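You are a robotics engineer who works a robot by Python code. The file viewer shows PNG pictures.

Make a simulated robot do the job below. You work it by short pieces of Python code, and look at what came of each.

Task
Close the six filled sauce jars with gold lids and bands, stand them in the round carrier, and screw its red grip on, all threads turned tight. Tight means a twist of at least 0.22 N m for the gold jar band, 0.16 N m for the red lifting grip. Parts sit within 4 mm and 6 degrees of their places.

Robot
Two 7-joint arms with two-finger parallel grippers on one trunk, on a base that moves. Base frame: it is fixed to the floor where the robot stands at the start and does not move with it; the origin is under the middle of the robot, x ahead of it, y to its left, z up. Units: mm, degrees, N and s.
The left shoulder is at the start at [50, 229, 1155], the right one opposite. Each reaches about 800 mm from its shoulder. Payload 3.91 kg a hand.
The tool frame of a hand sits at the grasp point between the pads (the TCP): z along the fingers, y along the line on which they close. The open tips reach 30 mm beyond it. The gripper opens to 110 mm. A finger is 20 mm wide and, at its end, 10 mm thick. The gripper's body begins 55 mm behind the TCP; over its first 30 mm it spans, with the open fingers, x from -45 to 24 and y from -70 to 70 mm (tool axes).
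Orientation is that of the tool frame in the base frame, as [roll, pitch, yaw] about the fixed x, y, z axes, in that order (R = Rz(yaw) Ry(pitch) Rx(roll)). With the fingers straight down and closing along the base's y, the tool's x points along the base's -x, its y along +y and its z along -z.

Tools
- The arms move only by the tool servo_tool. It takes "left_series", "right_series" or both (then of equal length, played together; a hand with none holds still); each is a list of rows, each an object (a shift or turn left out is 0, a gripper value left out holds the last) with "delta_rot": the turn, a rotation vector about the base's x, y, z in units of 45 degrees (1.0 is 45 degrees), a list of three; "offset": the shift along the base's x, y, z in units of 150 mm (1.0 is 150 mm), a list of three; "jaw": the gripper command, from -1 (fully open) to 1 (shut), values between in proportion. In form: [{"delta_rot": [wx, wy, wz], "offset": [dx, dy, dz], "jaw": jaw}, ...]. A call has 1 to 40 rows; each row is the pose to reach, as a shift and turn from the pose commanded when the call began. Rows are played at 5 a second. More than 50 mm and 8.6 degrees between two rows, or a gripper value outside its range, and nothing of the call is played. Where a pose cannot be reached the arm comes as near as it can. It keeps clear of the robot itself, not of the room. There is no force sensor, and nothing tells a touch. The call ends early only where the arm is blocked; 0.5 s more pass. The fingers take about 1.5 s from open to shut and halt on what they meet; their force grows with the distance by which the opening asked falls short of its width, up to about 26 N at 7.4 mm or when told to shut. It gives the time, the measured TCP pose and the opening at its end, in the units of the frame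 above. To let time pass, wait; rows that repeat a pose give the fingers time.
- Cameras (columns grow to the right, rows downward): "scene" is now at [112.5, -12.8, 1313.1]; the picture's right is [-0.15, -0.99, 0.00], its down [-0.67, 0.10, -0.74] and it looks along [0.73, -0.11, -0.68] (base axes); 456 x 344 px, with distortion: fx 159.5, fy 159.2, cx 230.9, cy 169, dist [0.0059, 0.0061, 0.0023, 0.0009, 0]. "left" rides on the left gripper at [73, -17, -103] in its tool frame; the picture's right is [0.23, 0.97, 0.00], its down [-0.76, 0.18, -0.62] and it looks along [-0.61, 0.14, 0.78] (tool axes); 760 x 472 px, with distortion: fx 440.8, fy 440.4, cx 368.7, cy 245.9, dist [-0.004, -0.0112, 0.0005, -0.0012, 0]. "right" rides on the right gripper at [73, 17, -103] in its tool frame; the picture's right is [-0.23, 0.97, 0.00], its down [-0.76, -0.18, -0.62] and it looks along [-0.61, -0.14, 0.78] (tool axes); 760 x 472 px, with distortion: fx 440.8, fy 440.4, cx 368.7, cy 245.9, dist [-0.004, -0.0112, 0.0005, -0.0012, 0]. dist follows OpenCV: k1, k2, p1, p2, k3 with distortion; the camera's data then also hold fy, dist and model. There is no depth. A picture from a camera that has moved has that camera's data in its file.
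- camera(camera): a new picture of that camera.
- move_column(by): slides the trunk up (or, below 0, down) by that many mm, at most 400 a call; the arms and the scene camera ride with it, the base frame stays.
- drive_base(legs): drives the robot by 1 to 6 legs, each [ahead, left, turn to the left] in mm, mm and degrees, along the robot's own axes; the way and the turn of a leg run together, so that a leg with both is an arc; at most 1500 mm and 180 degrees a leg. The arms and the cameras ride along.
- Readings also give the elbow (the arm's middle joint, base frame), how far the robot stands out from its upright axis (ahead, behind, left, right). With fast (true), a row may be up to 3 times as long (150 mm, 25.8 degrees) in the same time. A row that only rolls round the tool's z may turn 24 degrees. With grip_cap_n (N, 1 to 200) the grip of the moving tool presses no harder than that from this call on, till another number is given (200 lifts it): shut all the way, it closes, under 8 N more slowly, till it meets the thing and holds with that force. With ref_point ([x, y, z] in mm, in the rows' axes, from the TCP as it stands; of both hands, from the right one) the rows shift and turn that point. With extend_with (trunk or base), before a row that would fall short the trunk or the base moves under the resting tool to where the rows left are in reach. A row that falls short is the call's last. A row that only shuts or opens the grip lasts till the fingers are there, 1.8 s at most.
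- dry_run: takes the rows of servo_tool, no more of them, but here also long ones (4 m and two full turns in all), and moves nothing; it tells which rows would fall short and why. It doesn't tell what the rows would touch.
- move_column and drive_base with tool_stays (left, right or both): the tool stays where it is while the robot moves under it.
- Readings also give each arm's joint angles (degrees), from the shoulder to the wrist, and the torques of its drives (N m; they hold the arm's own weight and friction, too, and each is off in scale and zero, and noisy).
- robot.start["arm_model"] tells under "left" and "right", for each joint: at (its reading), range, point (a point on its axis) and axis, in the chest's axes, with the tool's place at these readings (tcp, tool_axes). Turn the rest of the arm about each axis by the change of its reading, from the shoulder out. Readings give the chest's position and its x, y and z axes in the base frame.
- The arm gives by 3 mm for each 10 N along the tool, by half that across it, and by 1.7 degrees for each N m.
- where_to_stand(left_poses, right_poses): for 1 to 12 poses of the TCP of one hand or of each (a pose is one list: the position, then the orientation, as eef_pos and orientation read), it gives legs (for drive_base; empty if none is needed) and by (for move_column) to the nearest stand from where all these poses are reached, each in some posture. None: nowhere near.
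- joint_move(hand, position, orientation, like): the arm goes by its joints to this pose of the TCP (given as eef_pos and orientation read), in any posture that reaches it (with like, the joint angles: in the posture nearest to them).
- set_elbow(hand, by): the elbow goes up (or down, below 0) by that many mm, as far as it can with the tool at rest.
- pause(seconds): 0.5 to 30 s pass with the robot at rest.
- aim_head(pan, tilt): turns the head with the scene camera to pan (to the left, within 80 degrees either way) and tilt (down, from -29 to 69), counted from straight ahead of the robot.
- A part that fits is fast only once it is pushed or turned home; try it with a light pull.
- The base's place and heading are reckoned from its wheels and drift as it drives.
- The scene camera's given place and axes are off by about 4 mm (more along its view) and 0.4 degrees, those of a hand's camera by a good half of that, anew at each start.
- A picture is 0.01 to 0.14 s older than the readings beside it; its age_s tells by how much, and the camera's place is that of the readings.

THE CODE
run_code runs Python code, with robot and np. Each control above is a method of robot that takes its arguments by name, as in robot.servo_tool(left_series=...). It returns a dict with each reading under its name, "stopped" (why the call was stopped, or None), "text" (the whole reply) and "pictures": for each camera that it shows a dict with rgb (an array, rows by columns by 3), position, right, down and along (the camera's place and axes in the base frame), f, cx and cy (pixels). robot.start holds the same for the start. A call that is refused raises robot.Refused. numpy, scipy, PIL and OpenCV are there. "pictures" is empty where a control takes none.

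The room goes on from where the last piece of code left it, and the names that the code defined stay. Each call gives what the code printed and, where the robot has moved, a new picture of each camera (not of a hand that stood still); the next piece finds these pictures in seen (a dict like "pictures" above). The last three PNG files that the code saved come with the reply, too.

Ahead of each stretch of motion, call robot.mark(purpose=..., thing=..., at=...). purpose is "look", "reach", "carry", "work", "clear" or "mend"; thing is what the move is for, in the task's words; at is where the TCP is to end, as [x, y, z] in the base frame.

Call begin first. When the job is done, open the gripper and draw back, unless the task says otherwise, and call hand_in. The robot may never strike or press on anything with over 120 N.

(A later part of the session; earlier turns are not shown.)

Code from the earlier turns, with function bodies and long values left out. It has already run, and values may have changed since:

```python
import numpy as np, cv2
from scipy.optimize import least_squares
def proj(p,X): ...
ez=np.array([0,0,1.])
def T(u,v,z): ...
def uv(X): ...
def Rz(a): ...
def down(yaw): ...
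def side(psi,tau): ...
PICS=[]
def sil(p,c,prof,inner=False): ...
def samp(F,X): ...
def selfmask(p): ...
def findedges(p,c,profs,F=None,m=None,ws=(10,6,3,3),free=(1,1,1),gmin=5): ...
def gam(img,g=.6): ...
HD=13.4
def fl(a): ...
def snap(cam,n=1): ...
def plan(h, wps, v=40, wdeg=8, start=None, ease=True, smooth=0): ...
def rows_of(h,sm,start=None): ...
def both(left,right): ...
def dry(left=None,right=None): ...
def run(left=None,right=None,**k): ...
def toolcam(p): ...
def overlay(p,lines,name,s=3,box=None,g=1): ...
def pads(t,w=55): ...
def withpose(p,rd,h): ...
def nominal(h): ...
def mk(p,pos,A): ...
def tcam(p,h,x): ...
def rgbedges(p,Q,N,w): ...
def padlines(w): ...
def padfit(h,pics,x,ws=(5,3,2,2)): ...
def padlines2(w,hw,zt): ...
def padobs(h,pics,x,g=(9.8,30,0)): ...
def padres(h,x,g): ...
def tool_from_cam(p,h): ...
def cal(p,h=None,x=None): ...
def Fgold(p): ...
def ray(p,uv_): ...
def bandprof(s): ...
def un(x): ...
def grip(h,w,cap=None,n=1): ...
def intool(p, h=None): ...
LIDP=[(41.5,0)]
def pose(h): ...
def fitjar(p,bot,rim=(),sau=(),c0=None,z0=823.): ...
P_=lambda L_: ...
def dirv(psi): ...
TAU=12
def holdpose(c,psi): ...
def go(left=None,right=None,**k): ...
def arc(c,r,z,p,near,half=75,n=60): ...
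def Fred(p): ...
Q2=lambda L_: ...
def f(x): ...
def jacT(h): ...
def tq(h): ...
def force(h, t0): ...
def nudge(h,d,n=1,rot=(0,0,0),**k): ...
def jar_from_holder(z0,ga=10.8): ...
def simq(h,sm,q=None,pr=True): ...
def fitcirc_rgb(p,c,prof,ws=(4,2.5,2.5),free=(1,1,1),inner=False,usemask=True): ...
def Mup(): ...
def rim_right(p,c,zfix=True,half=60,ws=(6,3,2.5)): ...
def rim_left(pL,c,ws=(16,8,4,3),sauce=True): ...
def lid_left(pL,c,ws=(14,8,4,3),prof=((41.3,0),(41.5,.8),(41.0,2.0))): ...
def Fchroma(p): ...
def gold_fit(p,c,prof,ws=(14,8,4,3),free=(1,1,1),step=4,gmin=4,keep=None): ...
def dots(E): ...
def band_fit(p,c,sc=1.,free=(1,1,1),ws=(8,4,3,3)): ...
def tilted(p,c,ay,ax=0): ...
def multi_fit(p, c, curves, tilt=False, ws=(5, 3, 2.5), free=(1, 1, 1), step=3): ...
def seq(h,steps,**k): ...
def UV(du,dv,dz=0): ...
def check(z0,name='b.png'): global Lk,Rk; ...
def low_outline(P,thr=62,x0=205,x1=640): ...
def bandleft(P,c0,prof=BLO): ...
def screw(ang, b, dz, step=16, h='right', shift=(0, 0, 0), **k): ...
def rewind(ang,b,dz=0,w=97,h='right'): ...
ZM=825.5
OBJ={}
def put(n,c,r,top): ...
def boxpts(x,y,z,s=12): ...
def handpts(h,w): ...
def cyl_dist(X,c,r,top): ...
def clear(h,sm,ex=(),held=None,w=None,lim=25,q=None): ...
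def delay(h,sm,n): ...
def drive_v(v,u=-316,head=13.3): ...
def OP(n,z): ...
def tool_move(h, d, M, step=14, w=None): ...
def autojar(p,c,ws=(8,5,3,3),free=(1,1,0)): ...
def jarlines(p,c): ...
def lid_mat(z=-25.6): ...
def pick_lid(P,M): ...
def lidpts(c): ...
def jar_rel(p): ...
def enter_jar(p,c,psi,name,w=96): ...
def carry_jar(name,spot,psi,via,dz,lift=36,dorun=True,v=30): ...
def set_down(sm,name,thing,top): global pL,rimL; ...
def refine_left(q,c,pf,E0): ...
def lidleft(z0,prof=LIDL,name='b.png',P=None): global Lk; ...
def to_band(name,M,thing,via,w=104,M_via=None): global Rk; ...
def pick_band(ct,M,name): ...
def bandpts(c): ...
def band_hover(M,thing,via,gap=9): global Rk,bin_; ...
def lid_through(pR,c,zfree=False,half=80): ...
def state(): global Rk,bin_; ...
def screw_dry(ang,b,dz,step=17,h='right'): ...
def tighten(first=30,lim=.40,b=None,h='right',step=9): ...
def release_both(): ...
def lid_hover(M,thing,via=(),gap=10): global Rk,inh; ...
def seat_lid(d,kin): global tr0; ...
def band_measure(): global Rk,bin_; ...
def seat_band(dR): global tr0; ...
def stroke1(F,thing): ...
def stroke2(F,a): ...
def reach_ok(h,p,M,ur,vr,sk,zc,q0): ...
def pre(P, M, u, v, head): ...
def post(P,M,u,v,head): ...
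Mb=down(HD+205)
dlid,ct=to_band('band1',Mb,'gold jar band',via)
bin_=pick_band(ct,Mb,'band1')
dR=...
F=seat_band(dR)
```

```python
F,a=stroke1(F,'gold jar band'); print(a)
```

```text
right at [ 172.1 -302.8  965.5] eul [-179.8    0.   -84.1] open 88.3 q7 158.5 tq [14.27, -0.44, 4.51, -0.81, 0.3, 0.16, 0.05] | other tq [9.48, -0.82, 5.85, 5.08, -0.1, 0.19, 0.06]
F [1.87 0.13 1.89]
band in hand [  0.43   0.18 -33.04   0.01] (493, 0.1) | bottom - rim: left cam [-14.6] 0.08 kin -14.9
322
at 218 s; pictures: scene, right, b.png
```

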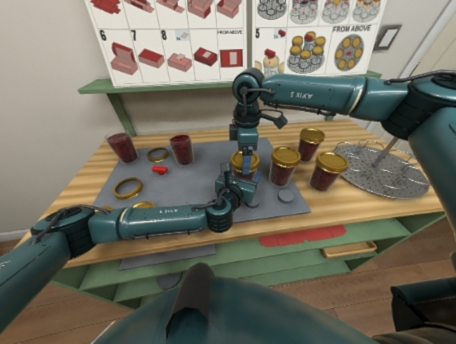

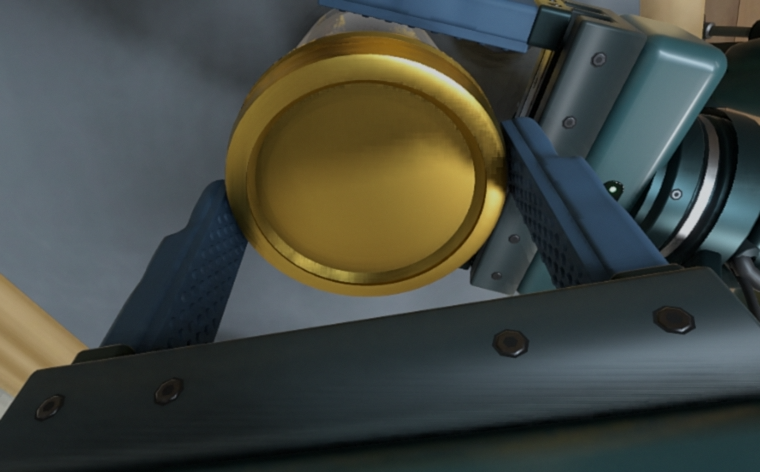

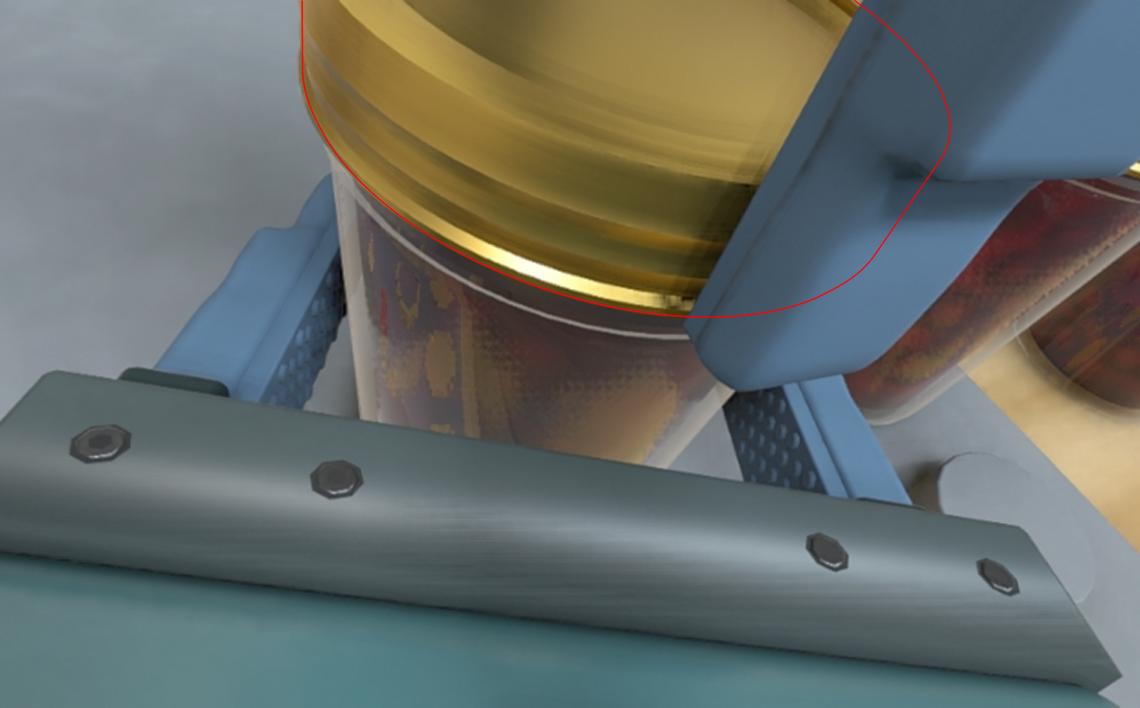

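```python
print(stroke2(F,a))
```

```text
right opening 98.3 tq [15.33, 0.51, 5.72, -0.85, -0.03, 0.03, -0.03]
right at [ 171.9 -305.2  965.4] eul [-180.     0.1    6.4] open 98.3 q7 68.2 tq [15.38, 0.35, 5.63, -0.51, 0.01, 0.1, -0.02] | other tq [8.88, -0.8, 5.67, 5.18, -0.06, 0.06, 0.0]
right opening 88.2 tq [15.27, 0.4, 5.75, -0.69, 0.05, -0.05, -0.04]
band in hand [ -1.01   0.2  -32.67   0.01] (468, 0.11) | bottom - rim: left cam [-14.6] 0.12 kin -14.5
right at [ 171.6 -304.9  965. ] eul [-179.9   -0.2  -24. ] open 88.2 q7 98.8 tq [18.37, 1.1, 7.27, -0.95, -0.01, 0.01, 0.31] | other tq [8.81, -1.06, 5.45, 4.86, -0.07, -0.16, 0.02]
right at [ 172.  -305.9  964.9] eul [-179.7   -0.1  -32. ] open 88.3 q7 106.7 tq [16.61, 1.07, 7.14, -1.33, 0.0, -0.18, 0.41] | other tq [8.73, -1.03, 5.29, 4.55, -0.08, -0.3, 0.04]
tight after 39 more: 0.41
band in hand [ -1.25   0.22 -32.88   0.12] (502, 0.09) | bottom - rim: left cam [-15.2] 0.1 kin -15.4
True
at 224 s; pictures: scene, right, b.png
```

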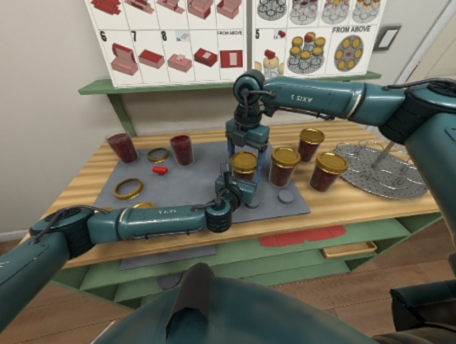

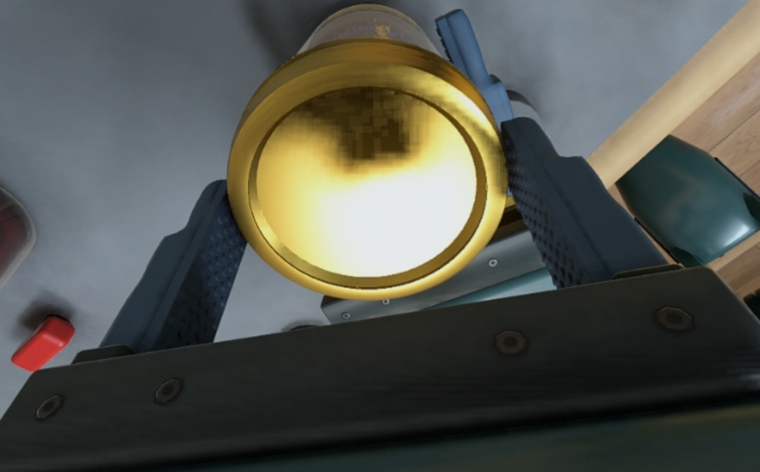

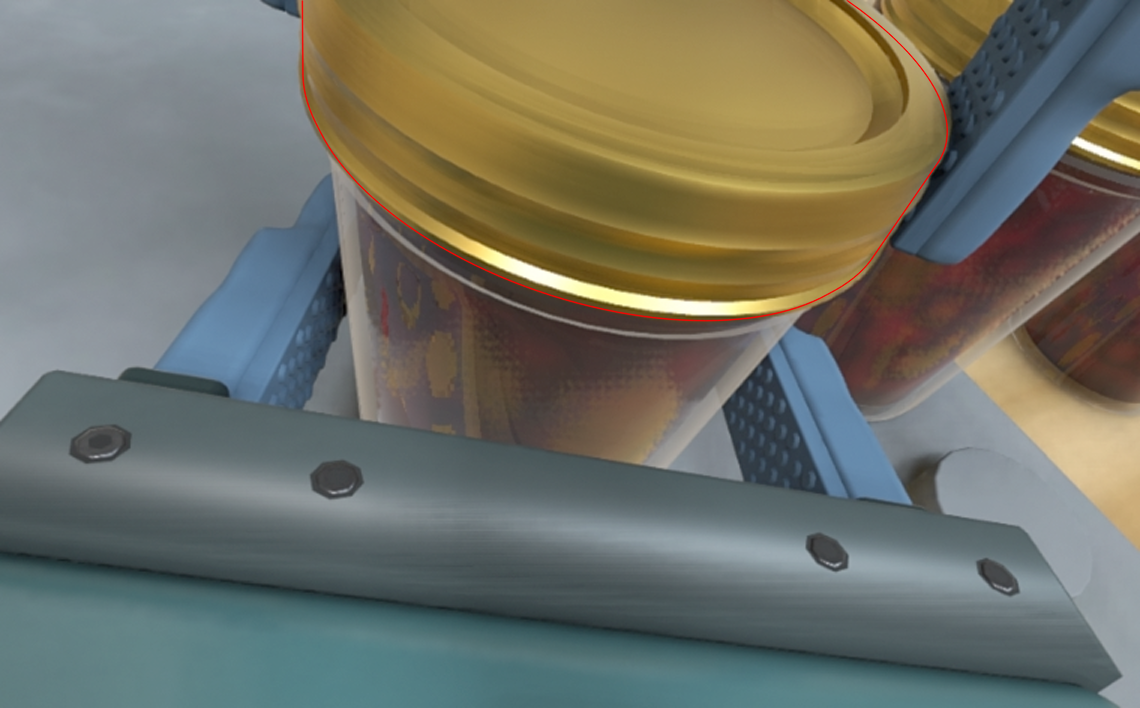

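```python
screw(6,(bin_[0]-.3,0),.1,step=10); state()
```

```text
right at [ 172.  -305.6  966.5] eul [-179.8    0.1  -38.2] open 88.3 q7 112.8 tq [13.28, 1.47, 4.6, -1.6, -0.54, 0.0, 0.29] | other tq [9.11, -0.56, 5.66, 4.35, -0.05, -0.11, 0.05]
band in hand [ -1.21   0.21 -33.64   0.04] (498, 0.08) | bottom - rim: left cam [-15.2] 0.1 kin -14.6
at 225 s; pictures: scene, right, b.png
```

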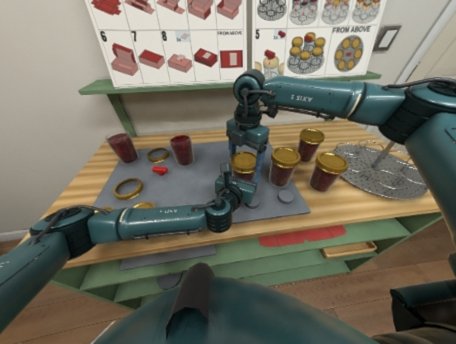

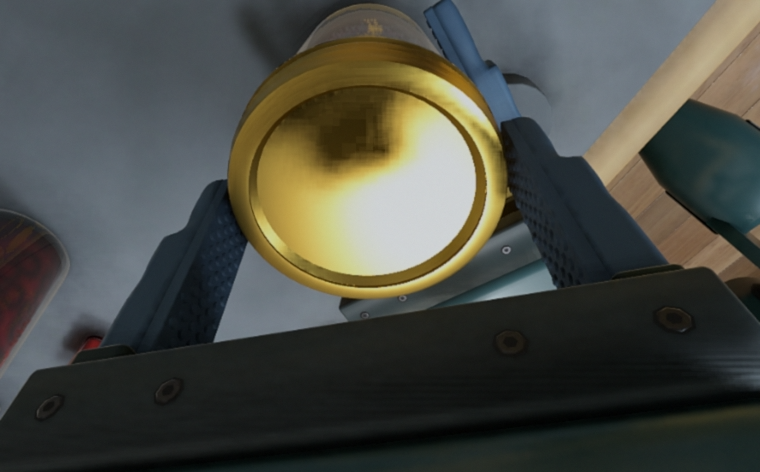

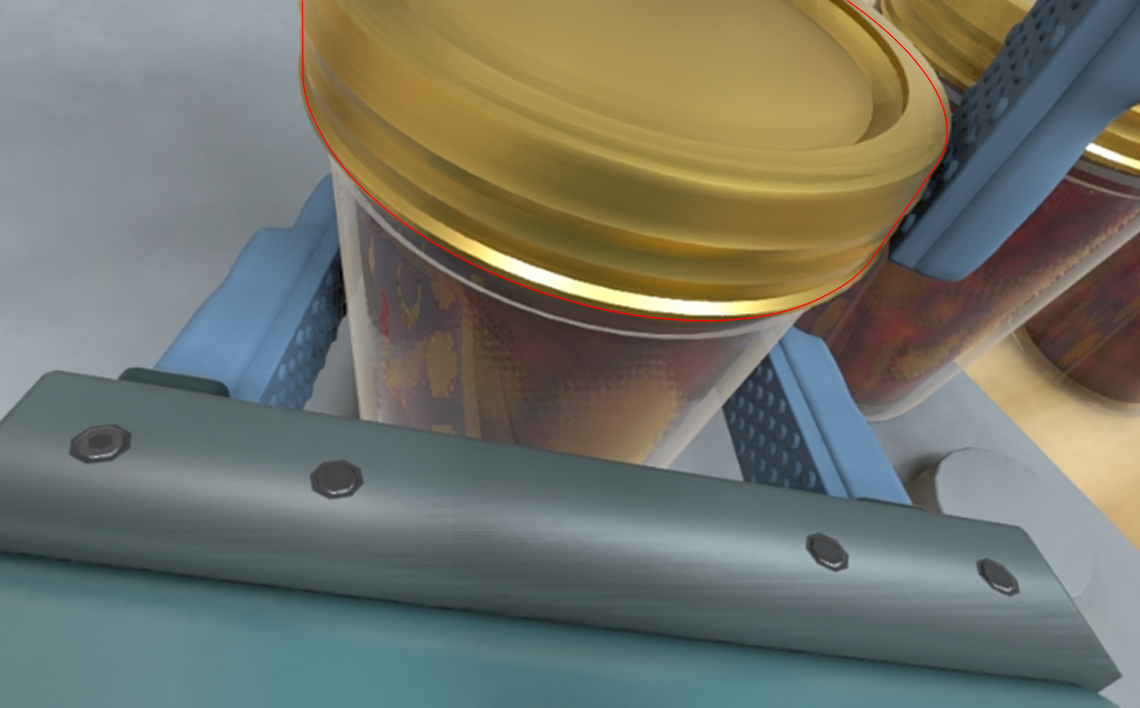

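```python
screw(7,(bin_[0]-.3,0),.6,step=10); state()
```

```text
right at [ 172.8 -306.5  963.7] eul [-179.9   -0.2  -45.5] open 87.2 q7 119.5 tq [14.43, -0.19, 5.0, -0.83, 0.07, -0.21, 0.16] | other tq [9.09, -1.73, 5.91, 4.74, -0.17, -0.25, 0.02]
band in hand [ -2.65   0.26 -31.9    0.19] (494, 0.11) | bottom - rim: left cam [-15.2] 0.09 kin -15.6
at 225 s; pictures: scene, right, b.png
```

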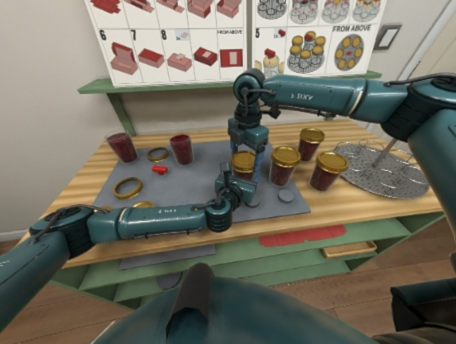

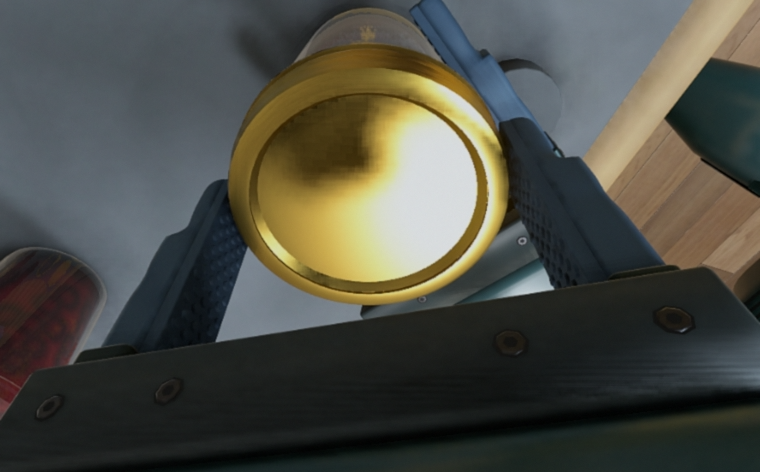

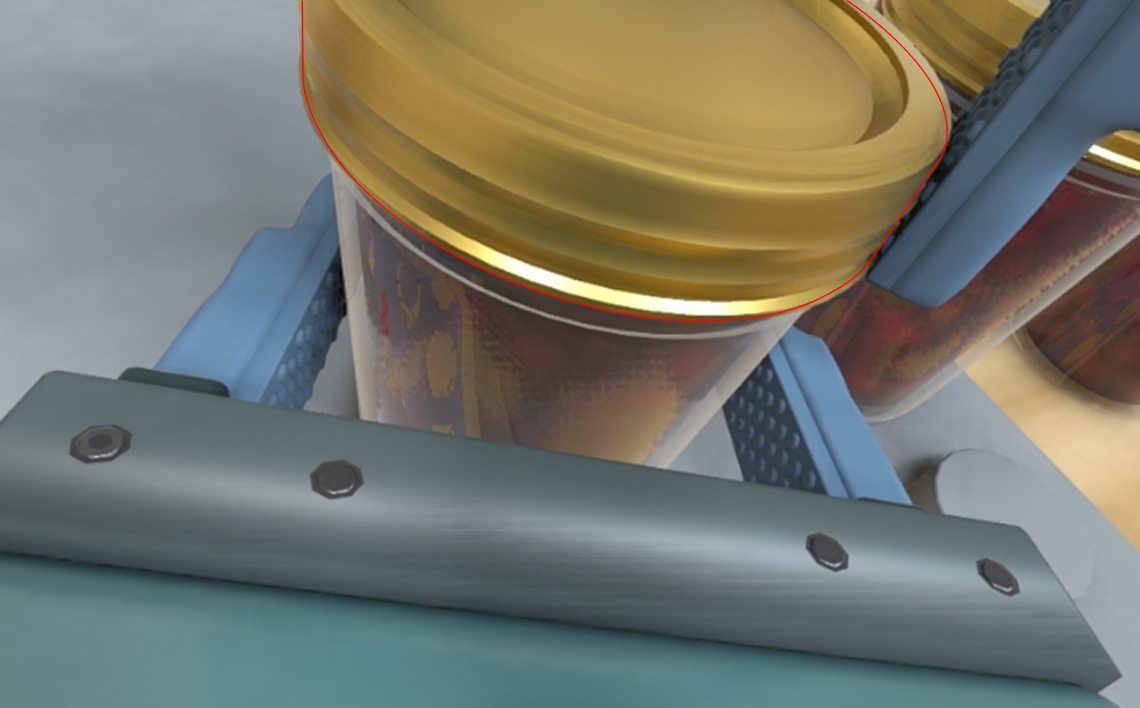

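```python
screw(6,(bin_[0]-.3,0),.1,step=6,grip_cap_n=18); state()
```

```text
right at [ 172.4 -306.4  963. ] eul [-180.    -0.2  -49.7] open 87.6 q7 124.1 tq [14.71, 0.49, 5.08, -1.56, -0.05, -0.36, 0.89] | other tq [9.4, -0.48, 5.47, 4.51, -0.2, -0.33, 0.17]
band in hand [ -2.06   0.29 -31.57   0.27] (498, 0.11) | bottom - rim: left cam [-15.2] 0.1 kin -15.9
at 226 s; pictures: scene, right, b.png
```

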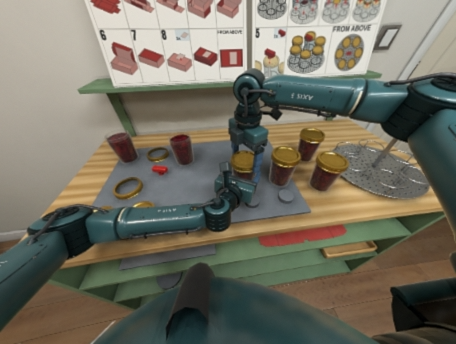

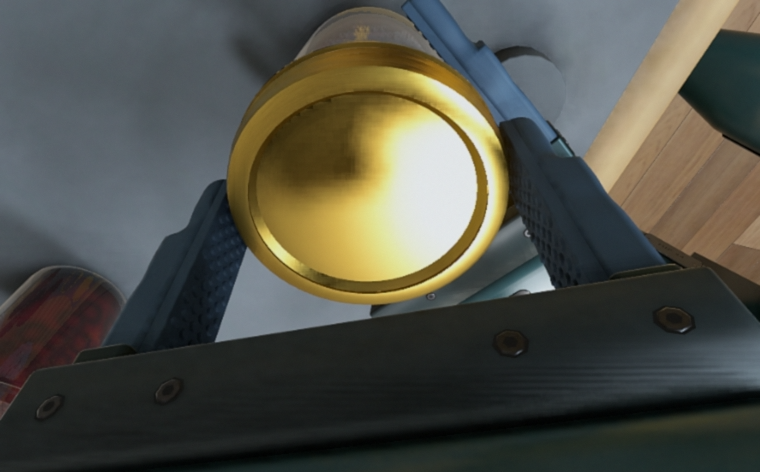

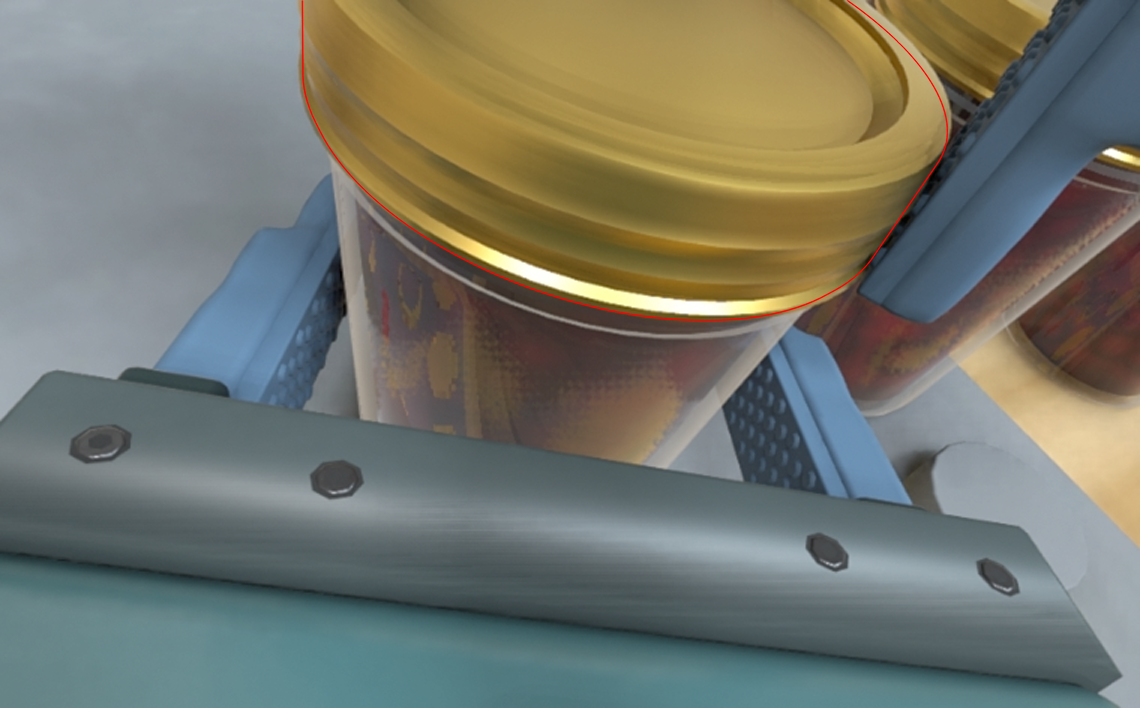

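```python
robot.mark(purpose='clear',thing='closed sauce jar',at=fl(pose('right')[0]+ez*45))
c=release_both(); put('E',c,45,c[2]+19)
B5=(-316,0,13.4)
psi=-30; pl,Ml=pose('left'); pr,Mr=pose('right')
pk,Mpk=pre(T(195,225,990),side(HD-8,TAU),*B5)
ld=OP('lid1',848.4); Mk=down(HD+55); pg,Mg=pre(ld+ez*70,Mk,*B5)
print(uv(pk),uv(pg))
smL=plan('left',[(pl-70*dirv(psi)+ez*28,None,102,24),(T(145,-160,985),side(HD-20,TAU),102,40),(T(185,-50,992),side(HD-12,TAU),100,44),(pk,Mpk,96,44)],smooth=1)
smR=plan('right',[(pr+ez*48,down(HD-50),100,18),(T(125,-225,1005),down(HD+20),102,36),(pg+ez*30,down(HD+48),102,30),(pg,Mg,102,24)],smooth=1,wdeg=8.3)
smR2=delay('right',smR,4); clear('left',smL); clear('right',smR)
print([round(np.linalg.norm(smL[min(i,len(smL)-1)][0]-smR2[min(i,len(smR2)-1)][0])) for i in range(len(smR2))])
dry(smL,smR2)
qL0=[61.5,13.5,-92.5,106,-16,-64,-95]; qR0=[90,-13,-90,45,-90,90,-150]
for nm,h_,P_0,M_ in (('lid1','right',ld+ez*25,Mk),('lid0','right',OP('lid0',873),Mk),('bandA','right',OP('bandA',858),down(HD+205)),('B','left',*holdpose(OP('B',ZM),-10)),('S5','left',*holdpose(T(175,-175,ZM),-30)),('S6','left',*holdpose(T(175,-45,ZM),-30)),('A','left',*holdpose(OP('A',ZM),-10)),('S5r','right',T(175,-175,965),down(HD+220)),('S6r','right',T(175,-45,965),down(HD+220))):
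    q0=qL0 if h_=='left' else qR0[:6]+[20 if 'lid' in nm else -150]
    e,q=reach_ok(h_,P_0,M_,-316,0,0,1092,q0); print(nm,round(e,1),q.round())
```

```text
101.7 100.3
closed jar at [ 172.25 -302.48  925.5 ] (363, 0.26)
[196.1   34.13 990.  ] [  98.73 -172.7   918.4 ]
sim end [ 67.  68. -79. 132.  -0. -56. -96.] max err 0.0 elb [-139.  320. 1045.]
left clearance {'peg3': (16.5, 'hand', 0), 'peg4': (15.7, 'hand', 0), 'E': (3.0, 'hand', 0)}
sim end [ 93.  13. -91.  96. -87.  90.  28.] max err 0.0 elb [  43. -468. 1109.]
right clearance {'E': (3.7, 'hand', 0)}
[73, 73, 79, 86, 96, 114, 138, 165, 195, 226, 259, 285, 296, 288, 280, 271, 261, 250, 240, 236, 237, 240]
every row is in reach
lid1 0.0 [ 88.  13. -92.  95. -93.  87.  28.]
lid0 0.0 [ 87.  -8. -92.  74. -92.  87.  27.]
bandA 0.0 [  86.  -15.  -92.   39.  -92.   86. -151.]
B 0.0 [ 66.  -1. -86.  65. -13. -56. -91.]
S5 0.0 [ 61.   3. -92.  95. -16. -64. -95.]
S6 0.0 [ 62.  27. -93. 115. -17. -59. -94.]
A 0.0 [ 68.  31. -85.  76. -11. -35. -88.]
S5r 0.0 [  95.   39.  -86.   93.  -86.   97. -165.]
S6r 0.0 [  95.   18.  -86.   83.  -86.   96. -155.]
at 227 s; pictures: scene, right, left
```

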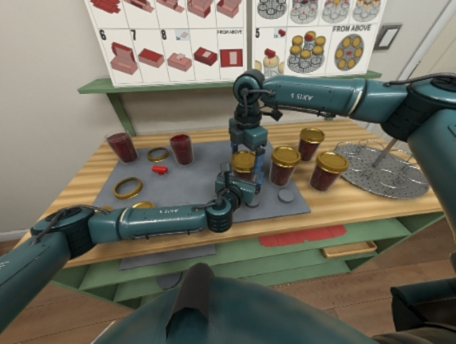

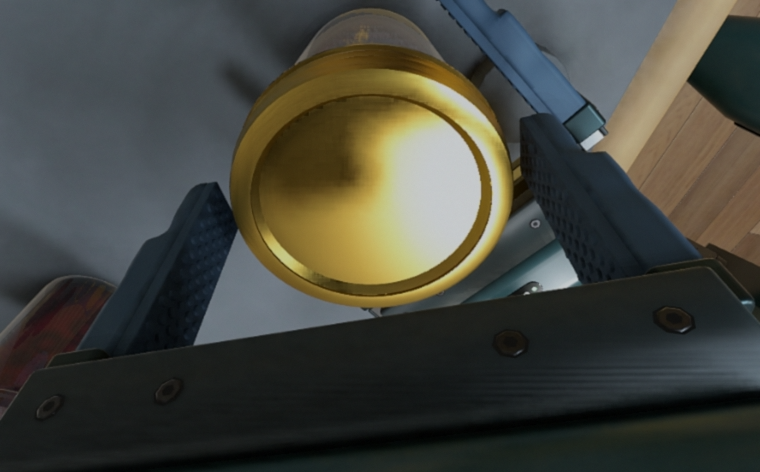

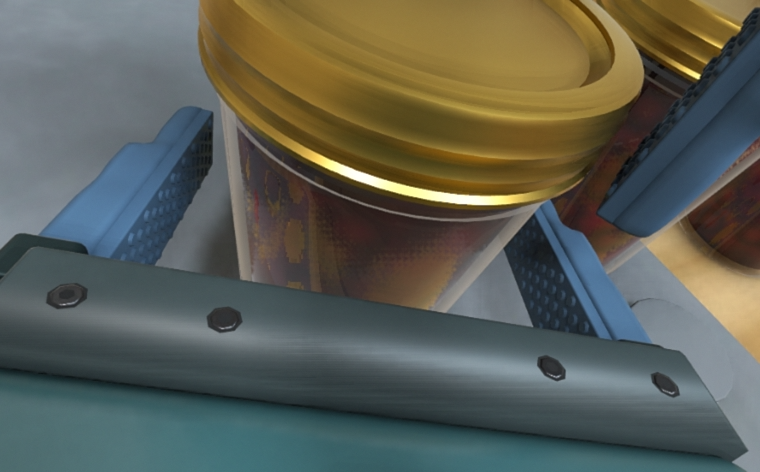

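```python
pR=cal(snap('right',3)); c,e,_=band_fit(pR,pR['tcp_c']+pR['M_c']@np.array([-3.5,0,31]),.995); print(uv(c),e); put('E',c,45,953)
smR=plan('right',[(pr+ez*48,None,100,18),(T(125,-225,1005),down(HD+20),102,36),(pg+ez*30,down(HD+48),102,30),(pg,Mg,102,24)],smooth=1,wdeg=8.3)
smR2=delay('right',smR,4); clear('left',smL); clear('right',smR)
robot.mark(purpose='reach',thing='gold lid',at=fl(ld+ez*25))
go(smL,smR2)
drive_v(B5[1],u=B5[0],head=B5[2]); print(uv(pose('right')[0]),uv(pose('left')[0]))
Rk=snap('right',3); p=cal(Rk); r=findedges(p,ld,[(LIDP,0)]); print(uv(r[0]))
overlay(p,[(sil(p,r[0],LIDP),(255,0,0))],'b.png',1.5,None,.8)
```

```text
[ 170.77 -304.71  933.01] (518, 0.21)
sim end [ 67.  68. -79. 132.  -0. -56. -96.] max err 0.0 elb [-139.  320. 1045.]
left clearance {'peg3': (16.5, 'hand', 0), 'peg4': (15.7, 'hand', 0), 'E': (2.1, 'hand', 4)}
sim end [ 93.  13. -91.  96. -87.  90.  28.] max err 0.0 elb [  43. -468. 1108.]
right clearance {'E': (4.1, 'hand', 0)}
left at [195.   34.4 988.6] err [-1.1  0.  -1.4] [-0.   0.2 -0.2] open 96.1 q [67.4, 68.4, -80.0, 132.2, -0.6, -55.5, -95.1] tq [7.66, 2.95, 7.02, 3.09, -0.82, 0.0, -0.01] elb [-143.  318. 1048.]
right at [  97.4 -172.1  918.4] err [-1.5  0.2  0. ] [-0.1  0.3 -0.1] open 102.3 q [91.9, 12.6, -89.9, 95.7, -87.9, 90.3, 28.2] tq [14.91, 0.14, 5.92, -0.45, 0.07, 0.09, 0.0] elb [  42. -469. 1107.]
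base [-314.3    2.3] 13.9 chest [137.4, 34.4, 1095.4]
[ 97.93  19.06 918.72] [194.8  225.24 988.71]
[ 98.82  19.06 849.14]
at 235 s; pictures: scene, right, left, b.png
```

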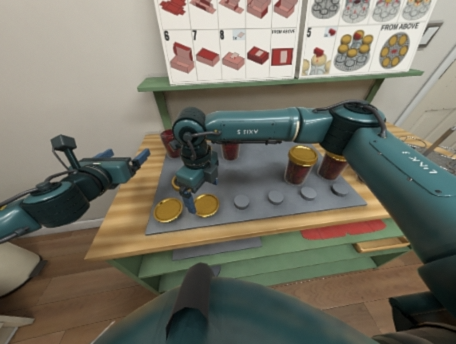

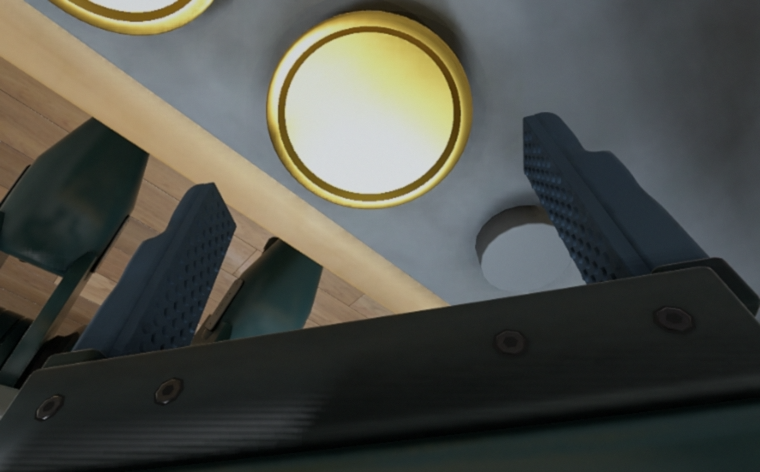

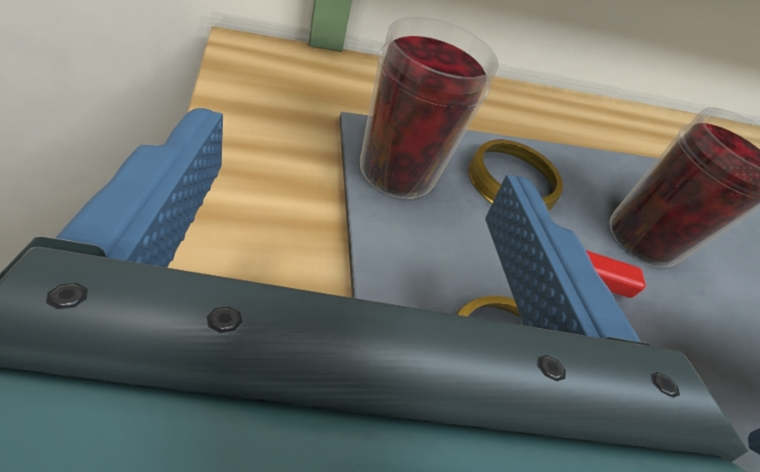

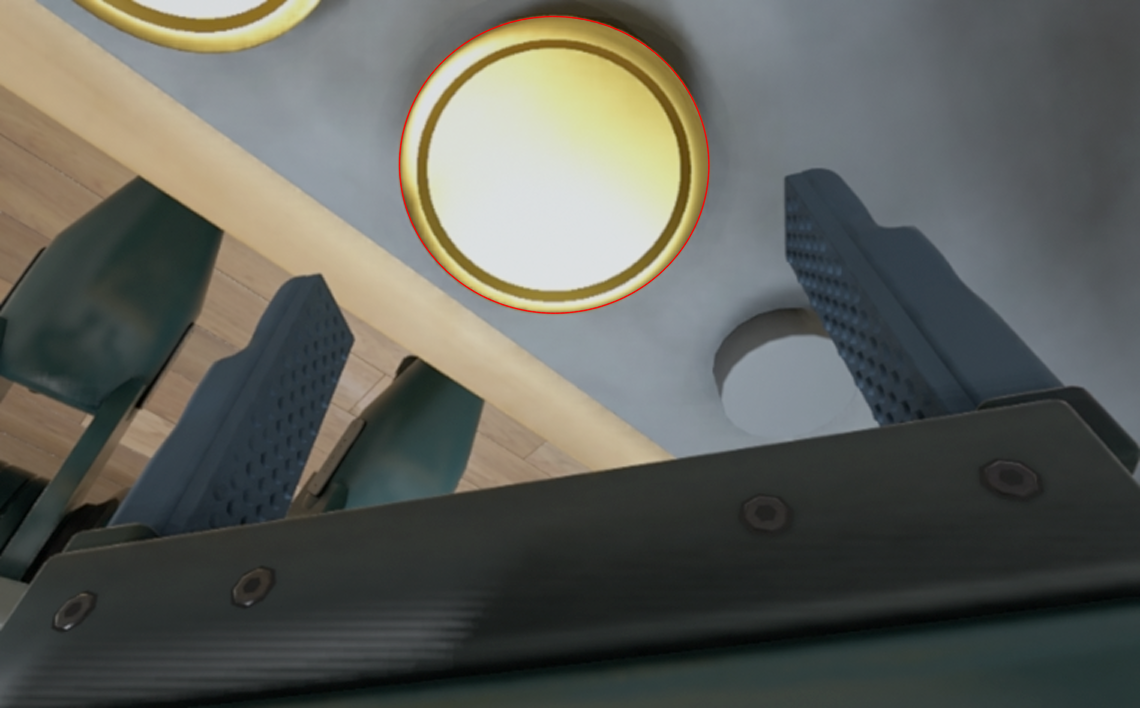

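```python
PL5=snap('left',4)
inh=pick_lid(Rk,Mk); OBJ.pop('lid1'); print(inh)
pr,Mr=pose('right')
smR=plan('right',[(pr+ez*8,None,None,5),(pr+ez*38,None,None,16),(T(110,-100,985),down(HD+90),None,40),(T(135,-210,1040),down(HD+120),None,40),(T(150,-290,1045),down(HD+135),None,40)],smooth=1)
clear('right',smR,held=lidpts(inh)); print(len(smR))
for psi in (-8,-15):
    pG,MG=holdpose(OP('B',ZM-1),psi)
    smL=plan('left',[(T(215,20,975),side(HD+psi,TAU),96,42),(pG-80*dirv(psi)+ez*42,MG,96,32)],smooth=1)
    ext=plan('left',[(pG-42*dirv(psi)+ez*6,MG,94,22),(pG-2*dirv(psi),MG,94,15)],start=smL[-1][:2])
    print(psi,len(smL)); clear('left',smL+ext,lim=40); dry(delay('left',smL+ext,8),smR)
    smL2=delay('left',smL,8); print([round(np.linalg.norm(smR[min(i,len(smR)-1)][0]-smL2[min(i,len(smL2)-1)][0])) for i in range(len(smL2))])
```

```text
lid in tool [  0.87  -0.91 -70.48]
right at [ 99.1  19.  873.4] err [ 0.2 -0.2 -0.3] [ 0.  -0.  -0.1] open 102.3 q [87.8, 12.5, -93.4, 95.3, -92.6, 86.3, 28.0] tq [14.72, 0.66, 6.03, 0.35, -0.09, -0.05, 0.0] elb [  42. -276. 1081.]
lid in tool [ -0.26   0.77 -24.95] 380 0.04
right opening 82.0 tq [14.69, 0.36, 5.81, 0.18, -0.02, 0.02, -0.01]
lid in tool [ -0.49   0.11 -25.  ] 380 0.07
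[ -0.49   0.11 -25.  ]
sim end [100.  54. -78.  95. -82. 109. -92.] max err 0.0 elb [ -71. -467. 1134.]
right clearance {'peg1': (2.3, 'held', 0), 'bench': (19.6, 'hand', 0)}
16
-8 11
sim end [ 67.  -2. -88.  64. -13. -59. -89.] max err 0.0 elb [ 20. 198. 974.]
left clearance {'B': (3.0, 'hand', 15), 'grip': (12.5, 'hand', 17), 'bench': (32.0, 'hand', 17)}
every row is in reach
[255, 252, 248, 245, 252, 268, 289, 311, 318, 314, 305, 296, 290, 291, 294, 291, 275, 264, 259]
-15 10
sim end [ 67.   2. -87.  68. -13. -51. -91.] max err 0.0 elb [ 21. 220. 973.]
left clearance {'B': (3.0, 'hand', 14), 'grip': (2.2, 'hand', 14), 'bench': (32.0, 'hand', 16)}
every row is in reach
[255, 252, 248, 245, 252, 268, 289, 311, 317, 311, 298, 286, 278, 280, 286, 285, 274, 269]
at 238 s; pictures: scene, right
```

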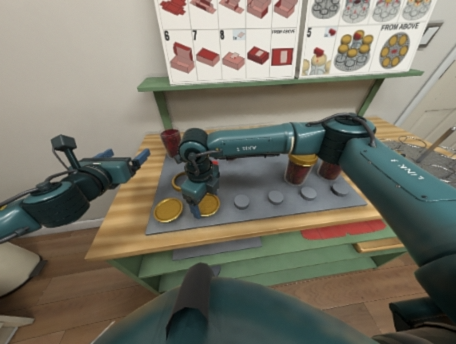

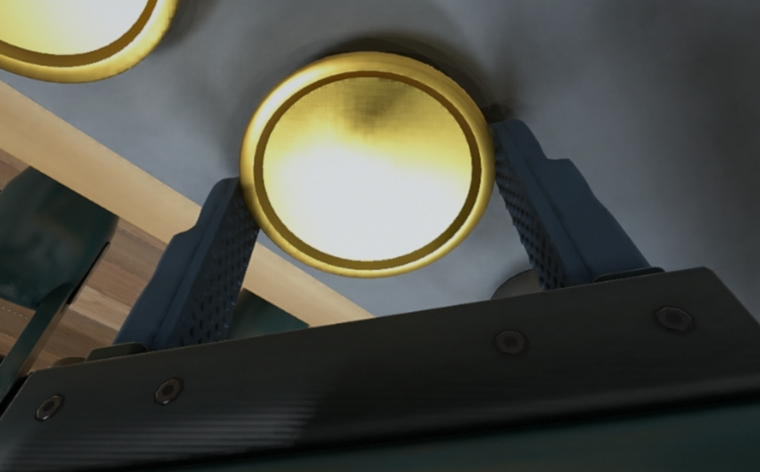

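```python
def redmask(img):
    f=img.astype(float); return (f[...,0]>60)&(f[...,0]>2.2*f[...,1])&(f[...,0]>2.2*f[...,2])
G0=T(278,-6,855); cand=[]
for i,p in enumerate(PICS):
    if p['cam']=='scene': continue
    q=cal(p); d=(G0-q['position']); 
    if d@np.array(q['along'])<50: continue
    a=proj(q,G0[None])[0]
    if 20<a[0]<740 and 20<a[1]<450:
        m=redmask(p['rgb']); x,y=int(a[0]),int(a[1]); n=m[max(0,y-50):y+50,max(0,x-70):x+70].sum()
        if n>300: cand.append((i,p['cam'],int(n),round(np.linalg.norm(d)),uv(q['position']).round().tolist(),(x,y)))
for c_ in cand: print(c_)
```

```text
(77, 'left', 3189, 297, [90.0, 10.0, 1084.0], (287, 233))
(105, 'left', 2776, 296, [135.0, 117.0, 1083.0], (445, 298))
(118, 'right', 3901, 235, [143.0, -110.0, 1017.0], (511, 278))
(129, 'right', 1656, 426, [210.0, -370.0, 1066.0], (45, 351))
(140, 'left', 1310, 383, [112.0, 253.0, 1082.0], (612, 277))
at 238 s; pictures: none, as the robot has not moved
```

```python
from PIL import Image
tiles=[]
for i,cam,n,d,pos,(x,y) in cand:
    im=gam(PICS[i]['rgb'],.75); x0=int(np.clip(x-80,0,600)); y0=int(np.clip(y-60,0,352))
    tiles.append(cv2.resize(np.ascontiguousarray(im[y0:y0+120,x0:x0+160]).astype('u1'),None,fx=4,fy=4,interpolation=cv2.INTER_CUBIC)); print(i,x0,y0)
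tiles.append(tiles[0]*0)
Image.fromarray(np.vstack([np.hstack(tiles[:2]),np.hstack(tiles[2:4]),np.hstack(tiles[4:6])])).save('a.png')
```

```text
77 207 173
105 365 238
118 431 218
129 0 291
140 532 217
at 238 s; pictures: a.png
```

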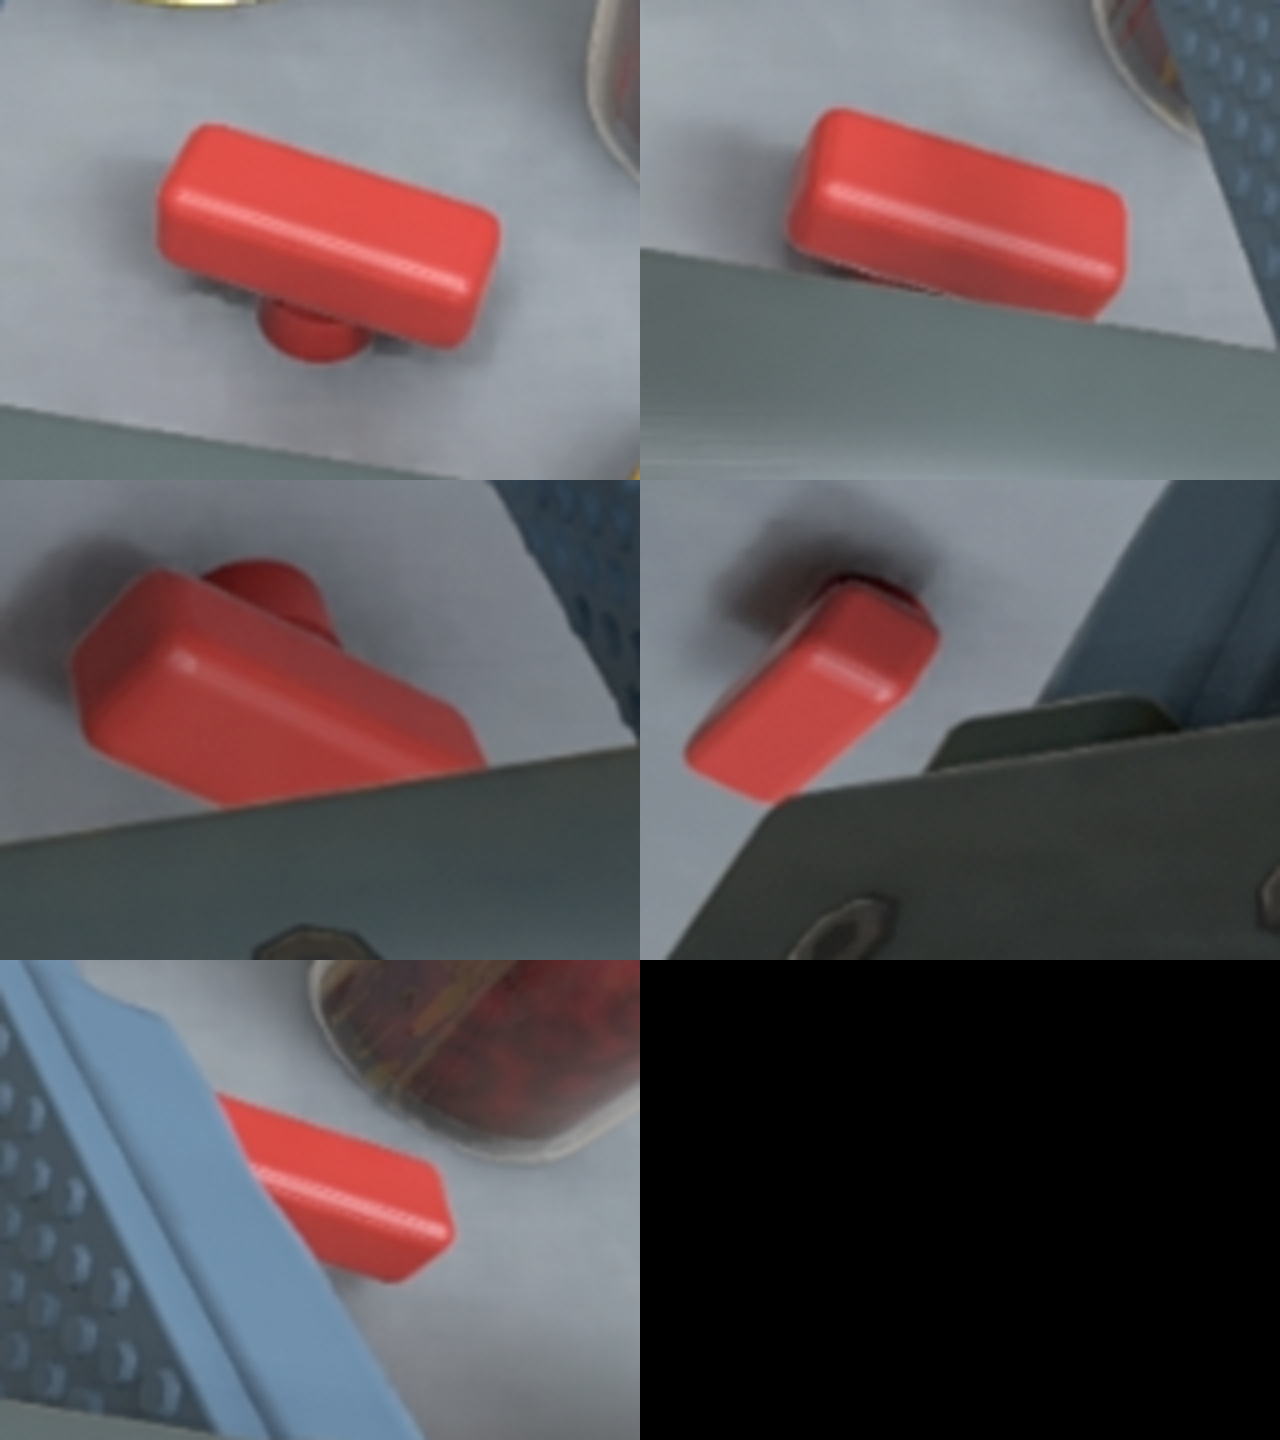

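```python
from skimage import measure as _m
```

```text
Traceback (most recent call last):
  File "code126", line 1, in <module>
    from skimage import measure as _m
ModuleNotFoundError: No module named 'skimage'
at 238 s; pictures: none, as the robot has not moved
```

```python
def red_outline(p,ctr,rad=70,S=4,excl=True):
    f=p['rgb'].astype(np.float32); F=(f[...,0]-(f[...,1]+f[...,2])/2)/(f.sum(2)/3+25)
    Fs=cv2.resize(F,None,fx=S,fy=S,interpolation=cv2.INTER_CUBIC); m=(Fs>.42).astype('u1')
    n,lab,stt,cen=cv2.connectedComponentsWithStats(m); best=None
    for k in range(1,n):
        d=np.linalg.norm(cen[k]/S-ctr)
        if stt[k,4]>200*S*S and d<rad and (best is None or d<best[0]): best=(d,k)
    cs,_=cv2.findContours((lab==best[1]).astype('u1'),cv2.RETR_EXTERNAL,cv2.CHAIN_APPROX_NONE); E=(max(cs,key=len)[::6,0]+.5)/S-.5
    if excl:
        sm_=cv2.dilate(selfmask(p).astype('u1'),np.ones((5,5),'u1')); E=E[samp(sm_.astype(float),E)<.1]
    return E
def grip_sdf(X,g):
    L,W,H,Hs,rs,rr=g; q=np.abs(X-[0,0,Hs+H/2])-np.array([L/2-rr,W/2-rr,H/2-rr])
    a=np.linalg.norm(np.maximum(q,0),axis=-1)+np.minimum(q.max(-1),0)-rr
    d=np.stack([np.hypot(X[...,0],X[...,1])-rs,np.abs(X[...,2]-Hs/2-1)-Hs/2-1],-1)
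    return np.minimum(a,np.linalg.norm(np.maximum(d,0),axis=-1)+np.minimum(d.max(-1),0))
def grip_res(pos,D,c,A,g):
    t=((c+A[:,2]*20-pos)@D.T)[:,None]+np.linspace(-45,45,181)[None]; X=(pos+D[:,None]*t[...,None]-c)@A
    return grip_sdf(X,g).min(1)
obsG=[]
for i,cam,n,d,pos,(x,y) in cand:
    q=cal(PICS[i]); E=red_outline(PICS[i],np.array([x,y]),90); D=ray(q,E); D/=np.linalg.norm(D,axis=1)[:,None]; obsG.append((q,E,D)); print(i,len(E))
def fG(x):
    r=[grip_res(q['position']+np.r_[x[9+2*k:11+2*k],0],D,T(x[0],x[1],ZM),Rz(HD+x[2]),x[3:9]) for k,(q,E,D) in enumerate(obsG)]
    return np.concatenate(r+[x[9:]*.5])
r=least_squares(fG,np.r_[278,-6,90,55,22,18,20,10,3,np.zeros(10)],loss='cauchy',f_scale=.4,diff_step=None,x_scale=1,jac='2-point'); print(r.x.round(2),np.median(np.abs(r.fun)))
GX=r.x.copy()
```

```text
77 149
105 142
118 163
129 103
140 64
[284.55  -7.32  72.52  53.9   18.87  16.62  15.58   9.67  -1.95   0.29   0.43  -2.25   0.96   0.04  -0.28   2.97  -3.59  -2.27  -0.38] 0.1553808982982139
at 238 s; pictures: none, as the robot has not moved
```

```python
r=least_squares(fG,np.r_[284.5,-7.3,72.5,55,20,18,15.5,9.7,3,GX[9:]],loss='cauchy',f_scale=.4,bounds=(np.r_[[-1e3]*8,1,[-9]*10],np.r_[[1e3]*8,6,[9]*10])); print(r.x.round(2),np.median(np.abs(r.fun))); GX=r.x.copy()
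put('grip',T(GX[0],GX[1],0),30,ZM+GX[5]+GX[6]+1)
for psi in (0,-5):
    pG,MG=holdpose(OP('B',ZM-1),psi)
    smL=plan('left',[(T(215,20,975),side(HD+psi,TAU),96,42),(pG-80*dirv(psi)+ez*42,MG,96,32)],smooth=1)
    ext=plan('left',[(pG-42*dirv(psi)+ez*6,MG,94,22),(pG-2*dirv(psi),MG,94,15)],start=smL[-1][:2])
    print(psi,len(smL)); clear('left',smL+ext,lim=40); dry(delay('left',smL+ext,8),smR)
```

```text
[285.07  -7.8   72.75  55.33  20.92  19.61  13.31  10.06   4.31   0.3   -0.2   -2.1    1.01   0.08  -0.69   3.33  -4.77  -2.23   0.42] 0.13880074478504856
0 11
sim end [ 67.  -8. -88.  58. -13. -66. -87.] max err 0.0 elb [ 16. 170. 976.]
left clearance {'B': (3.0, 'hand', 15), 'grip': (18.0, 'hand', 17), 'bench': (32.0, 'hand', 17), 'peg2': (38.5, 'forearm', 15)}
every row is in reach
-5 11
sim end [ 67.  -4. -88.  62. -13. -62. -88.] max err 0.0 elb [ 19. 188. 975.]
left clearance {'B': (3.0, 'hand', 15), 'grip': (18.0, 'hand', 17), 'bench': (32.0, 'hand', 17), 'peg2': (39.2, 'forearm', 15)}
every row is in reach
at 238 s; pictures: scene
```

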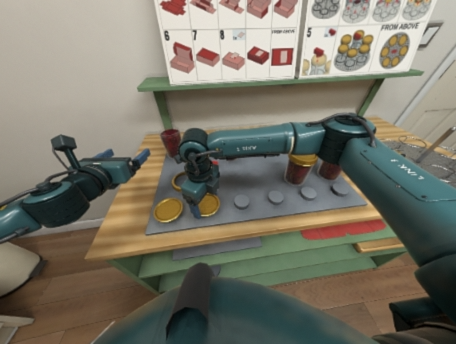

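```python
psi=-5; pG,MG=holdpose(OP('B',ZM-1),psi)
smL=plan('left',[(T(215,20,975),side(HD+psi,TAU),96,42),(pG-80*dirv(psi)+ez*42,MG,96,32)],smooth=1)
robot.mark(purpose='reach',thing='open sauce jar (gold lid waits in the right hand)',at=fl(pG))
go(delay('left',smL,8),smR)
p=cal(snap('left',3)); c,e=autojar(p,OP('B',ZM)); print(uv(c),e); c,e=autojar(p,c,free=(1,1,1)); print(uv(c),e)
overlay(p,jarlines(p,c),'b.png',1.5,None,.8)
```

```text
left at [256.6 -87.3 931.9] err [-0.4  0.7  0.4] [-0.  -0.   0.1] open 96.1 q [66.6, 2.7, -86.5, 87.5, -11.2, -79.5, -93.4] tq [12.26, -1.06, 7.08, 4.51, -0.75, -0.02, -0.12] elb [ 20. 223. 971.]
right at [ 147.3 -288.5 1046. ] err [-3.   0.9  1. ] [-0.3 -0.  -0.2] open 82.0 q [102.7, 54.5, -81.8, 95.6, -80.5, 107.8, -91.7] tq [13.0, -1.34, 5.48, -0.76, 0.03, -0.01, 0.01] elb [ -76. -470. 1144.]
[343.51 -94.99 825.5 ] [(60, -0.78), (60, -0.09), (78, -0.63)]
[347.88 -95.01 823.32] [(60, 0.17), (60, 0.26), (140, -0.12)]
at 242 s; pictures: scene, right, left, b.png
```

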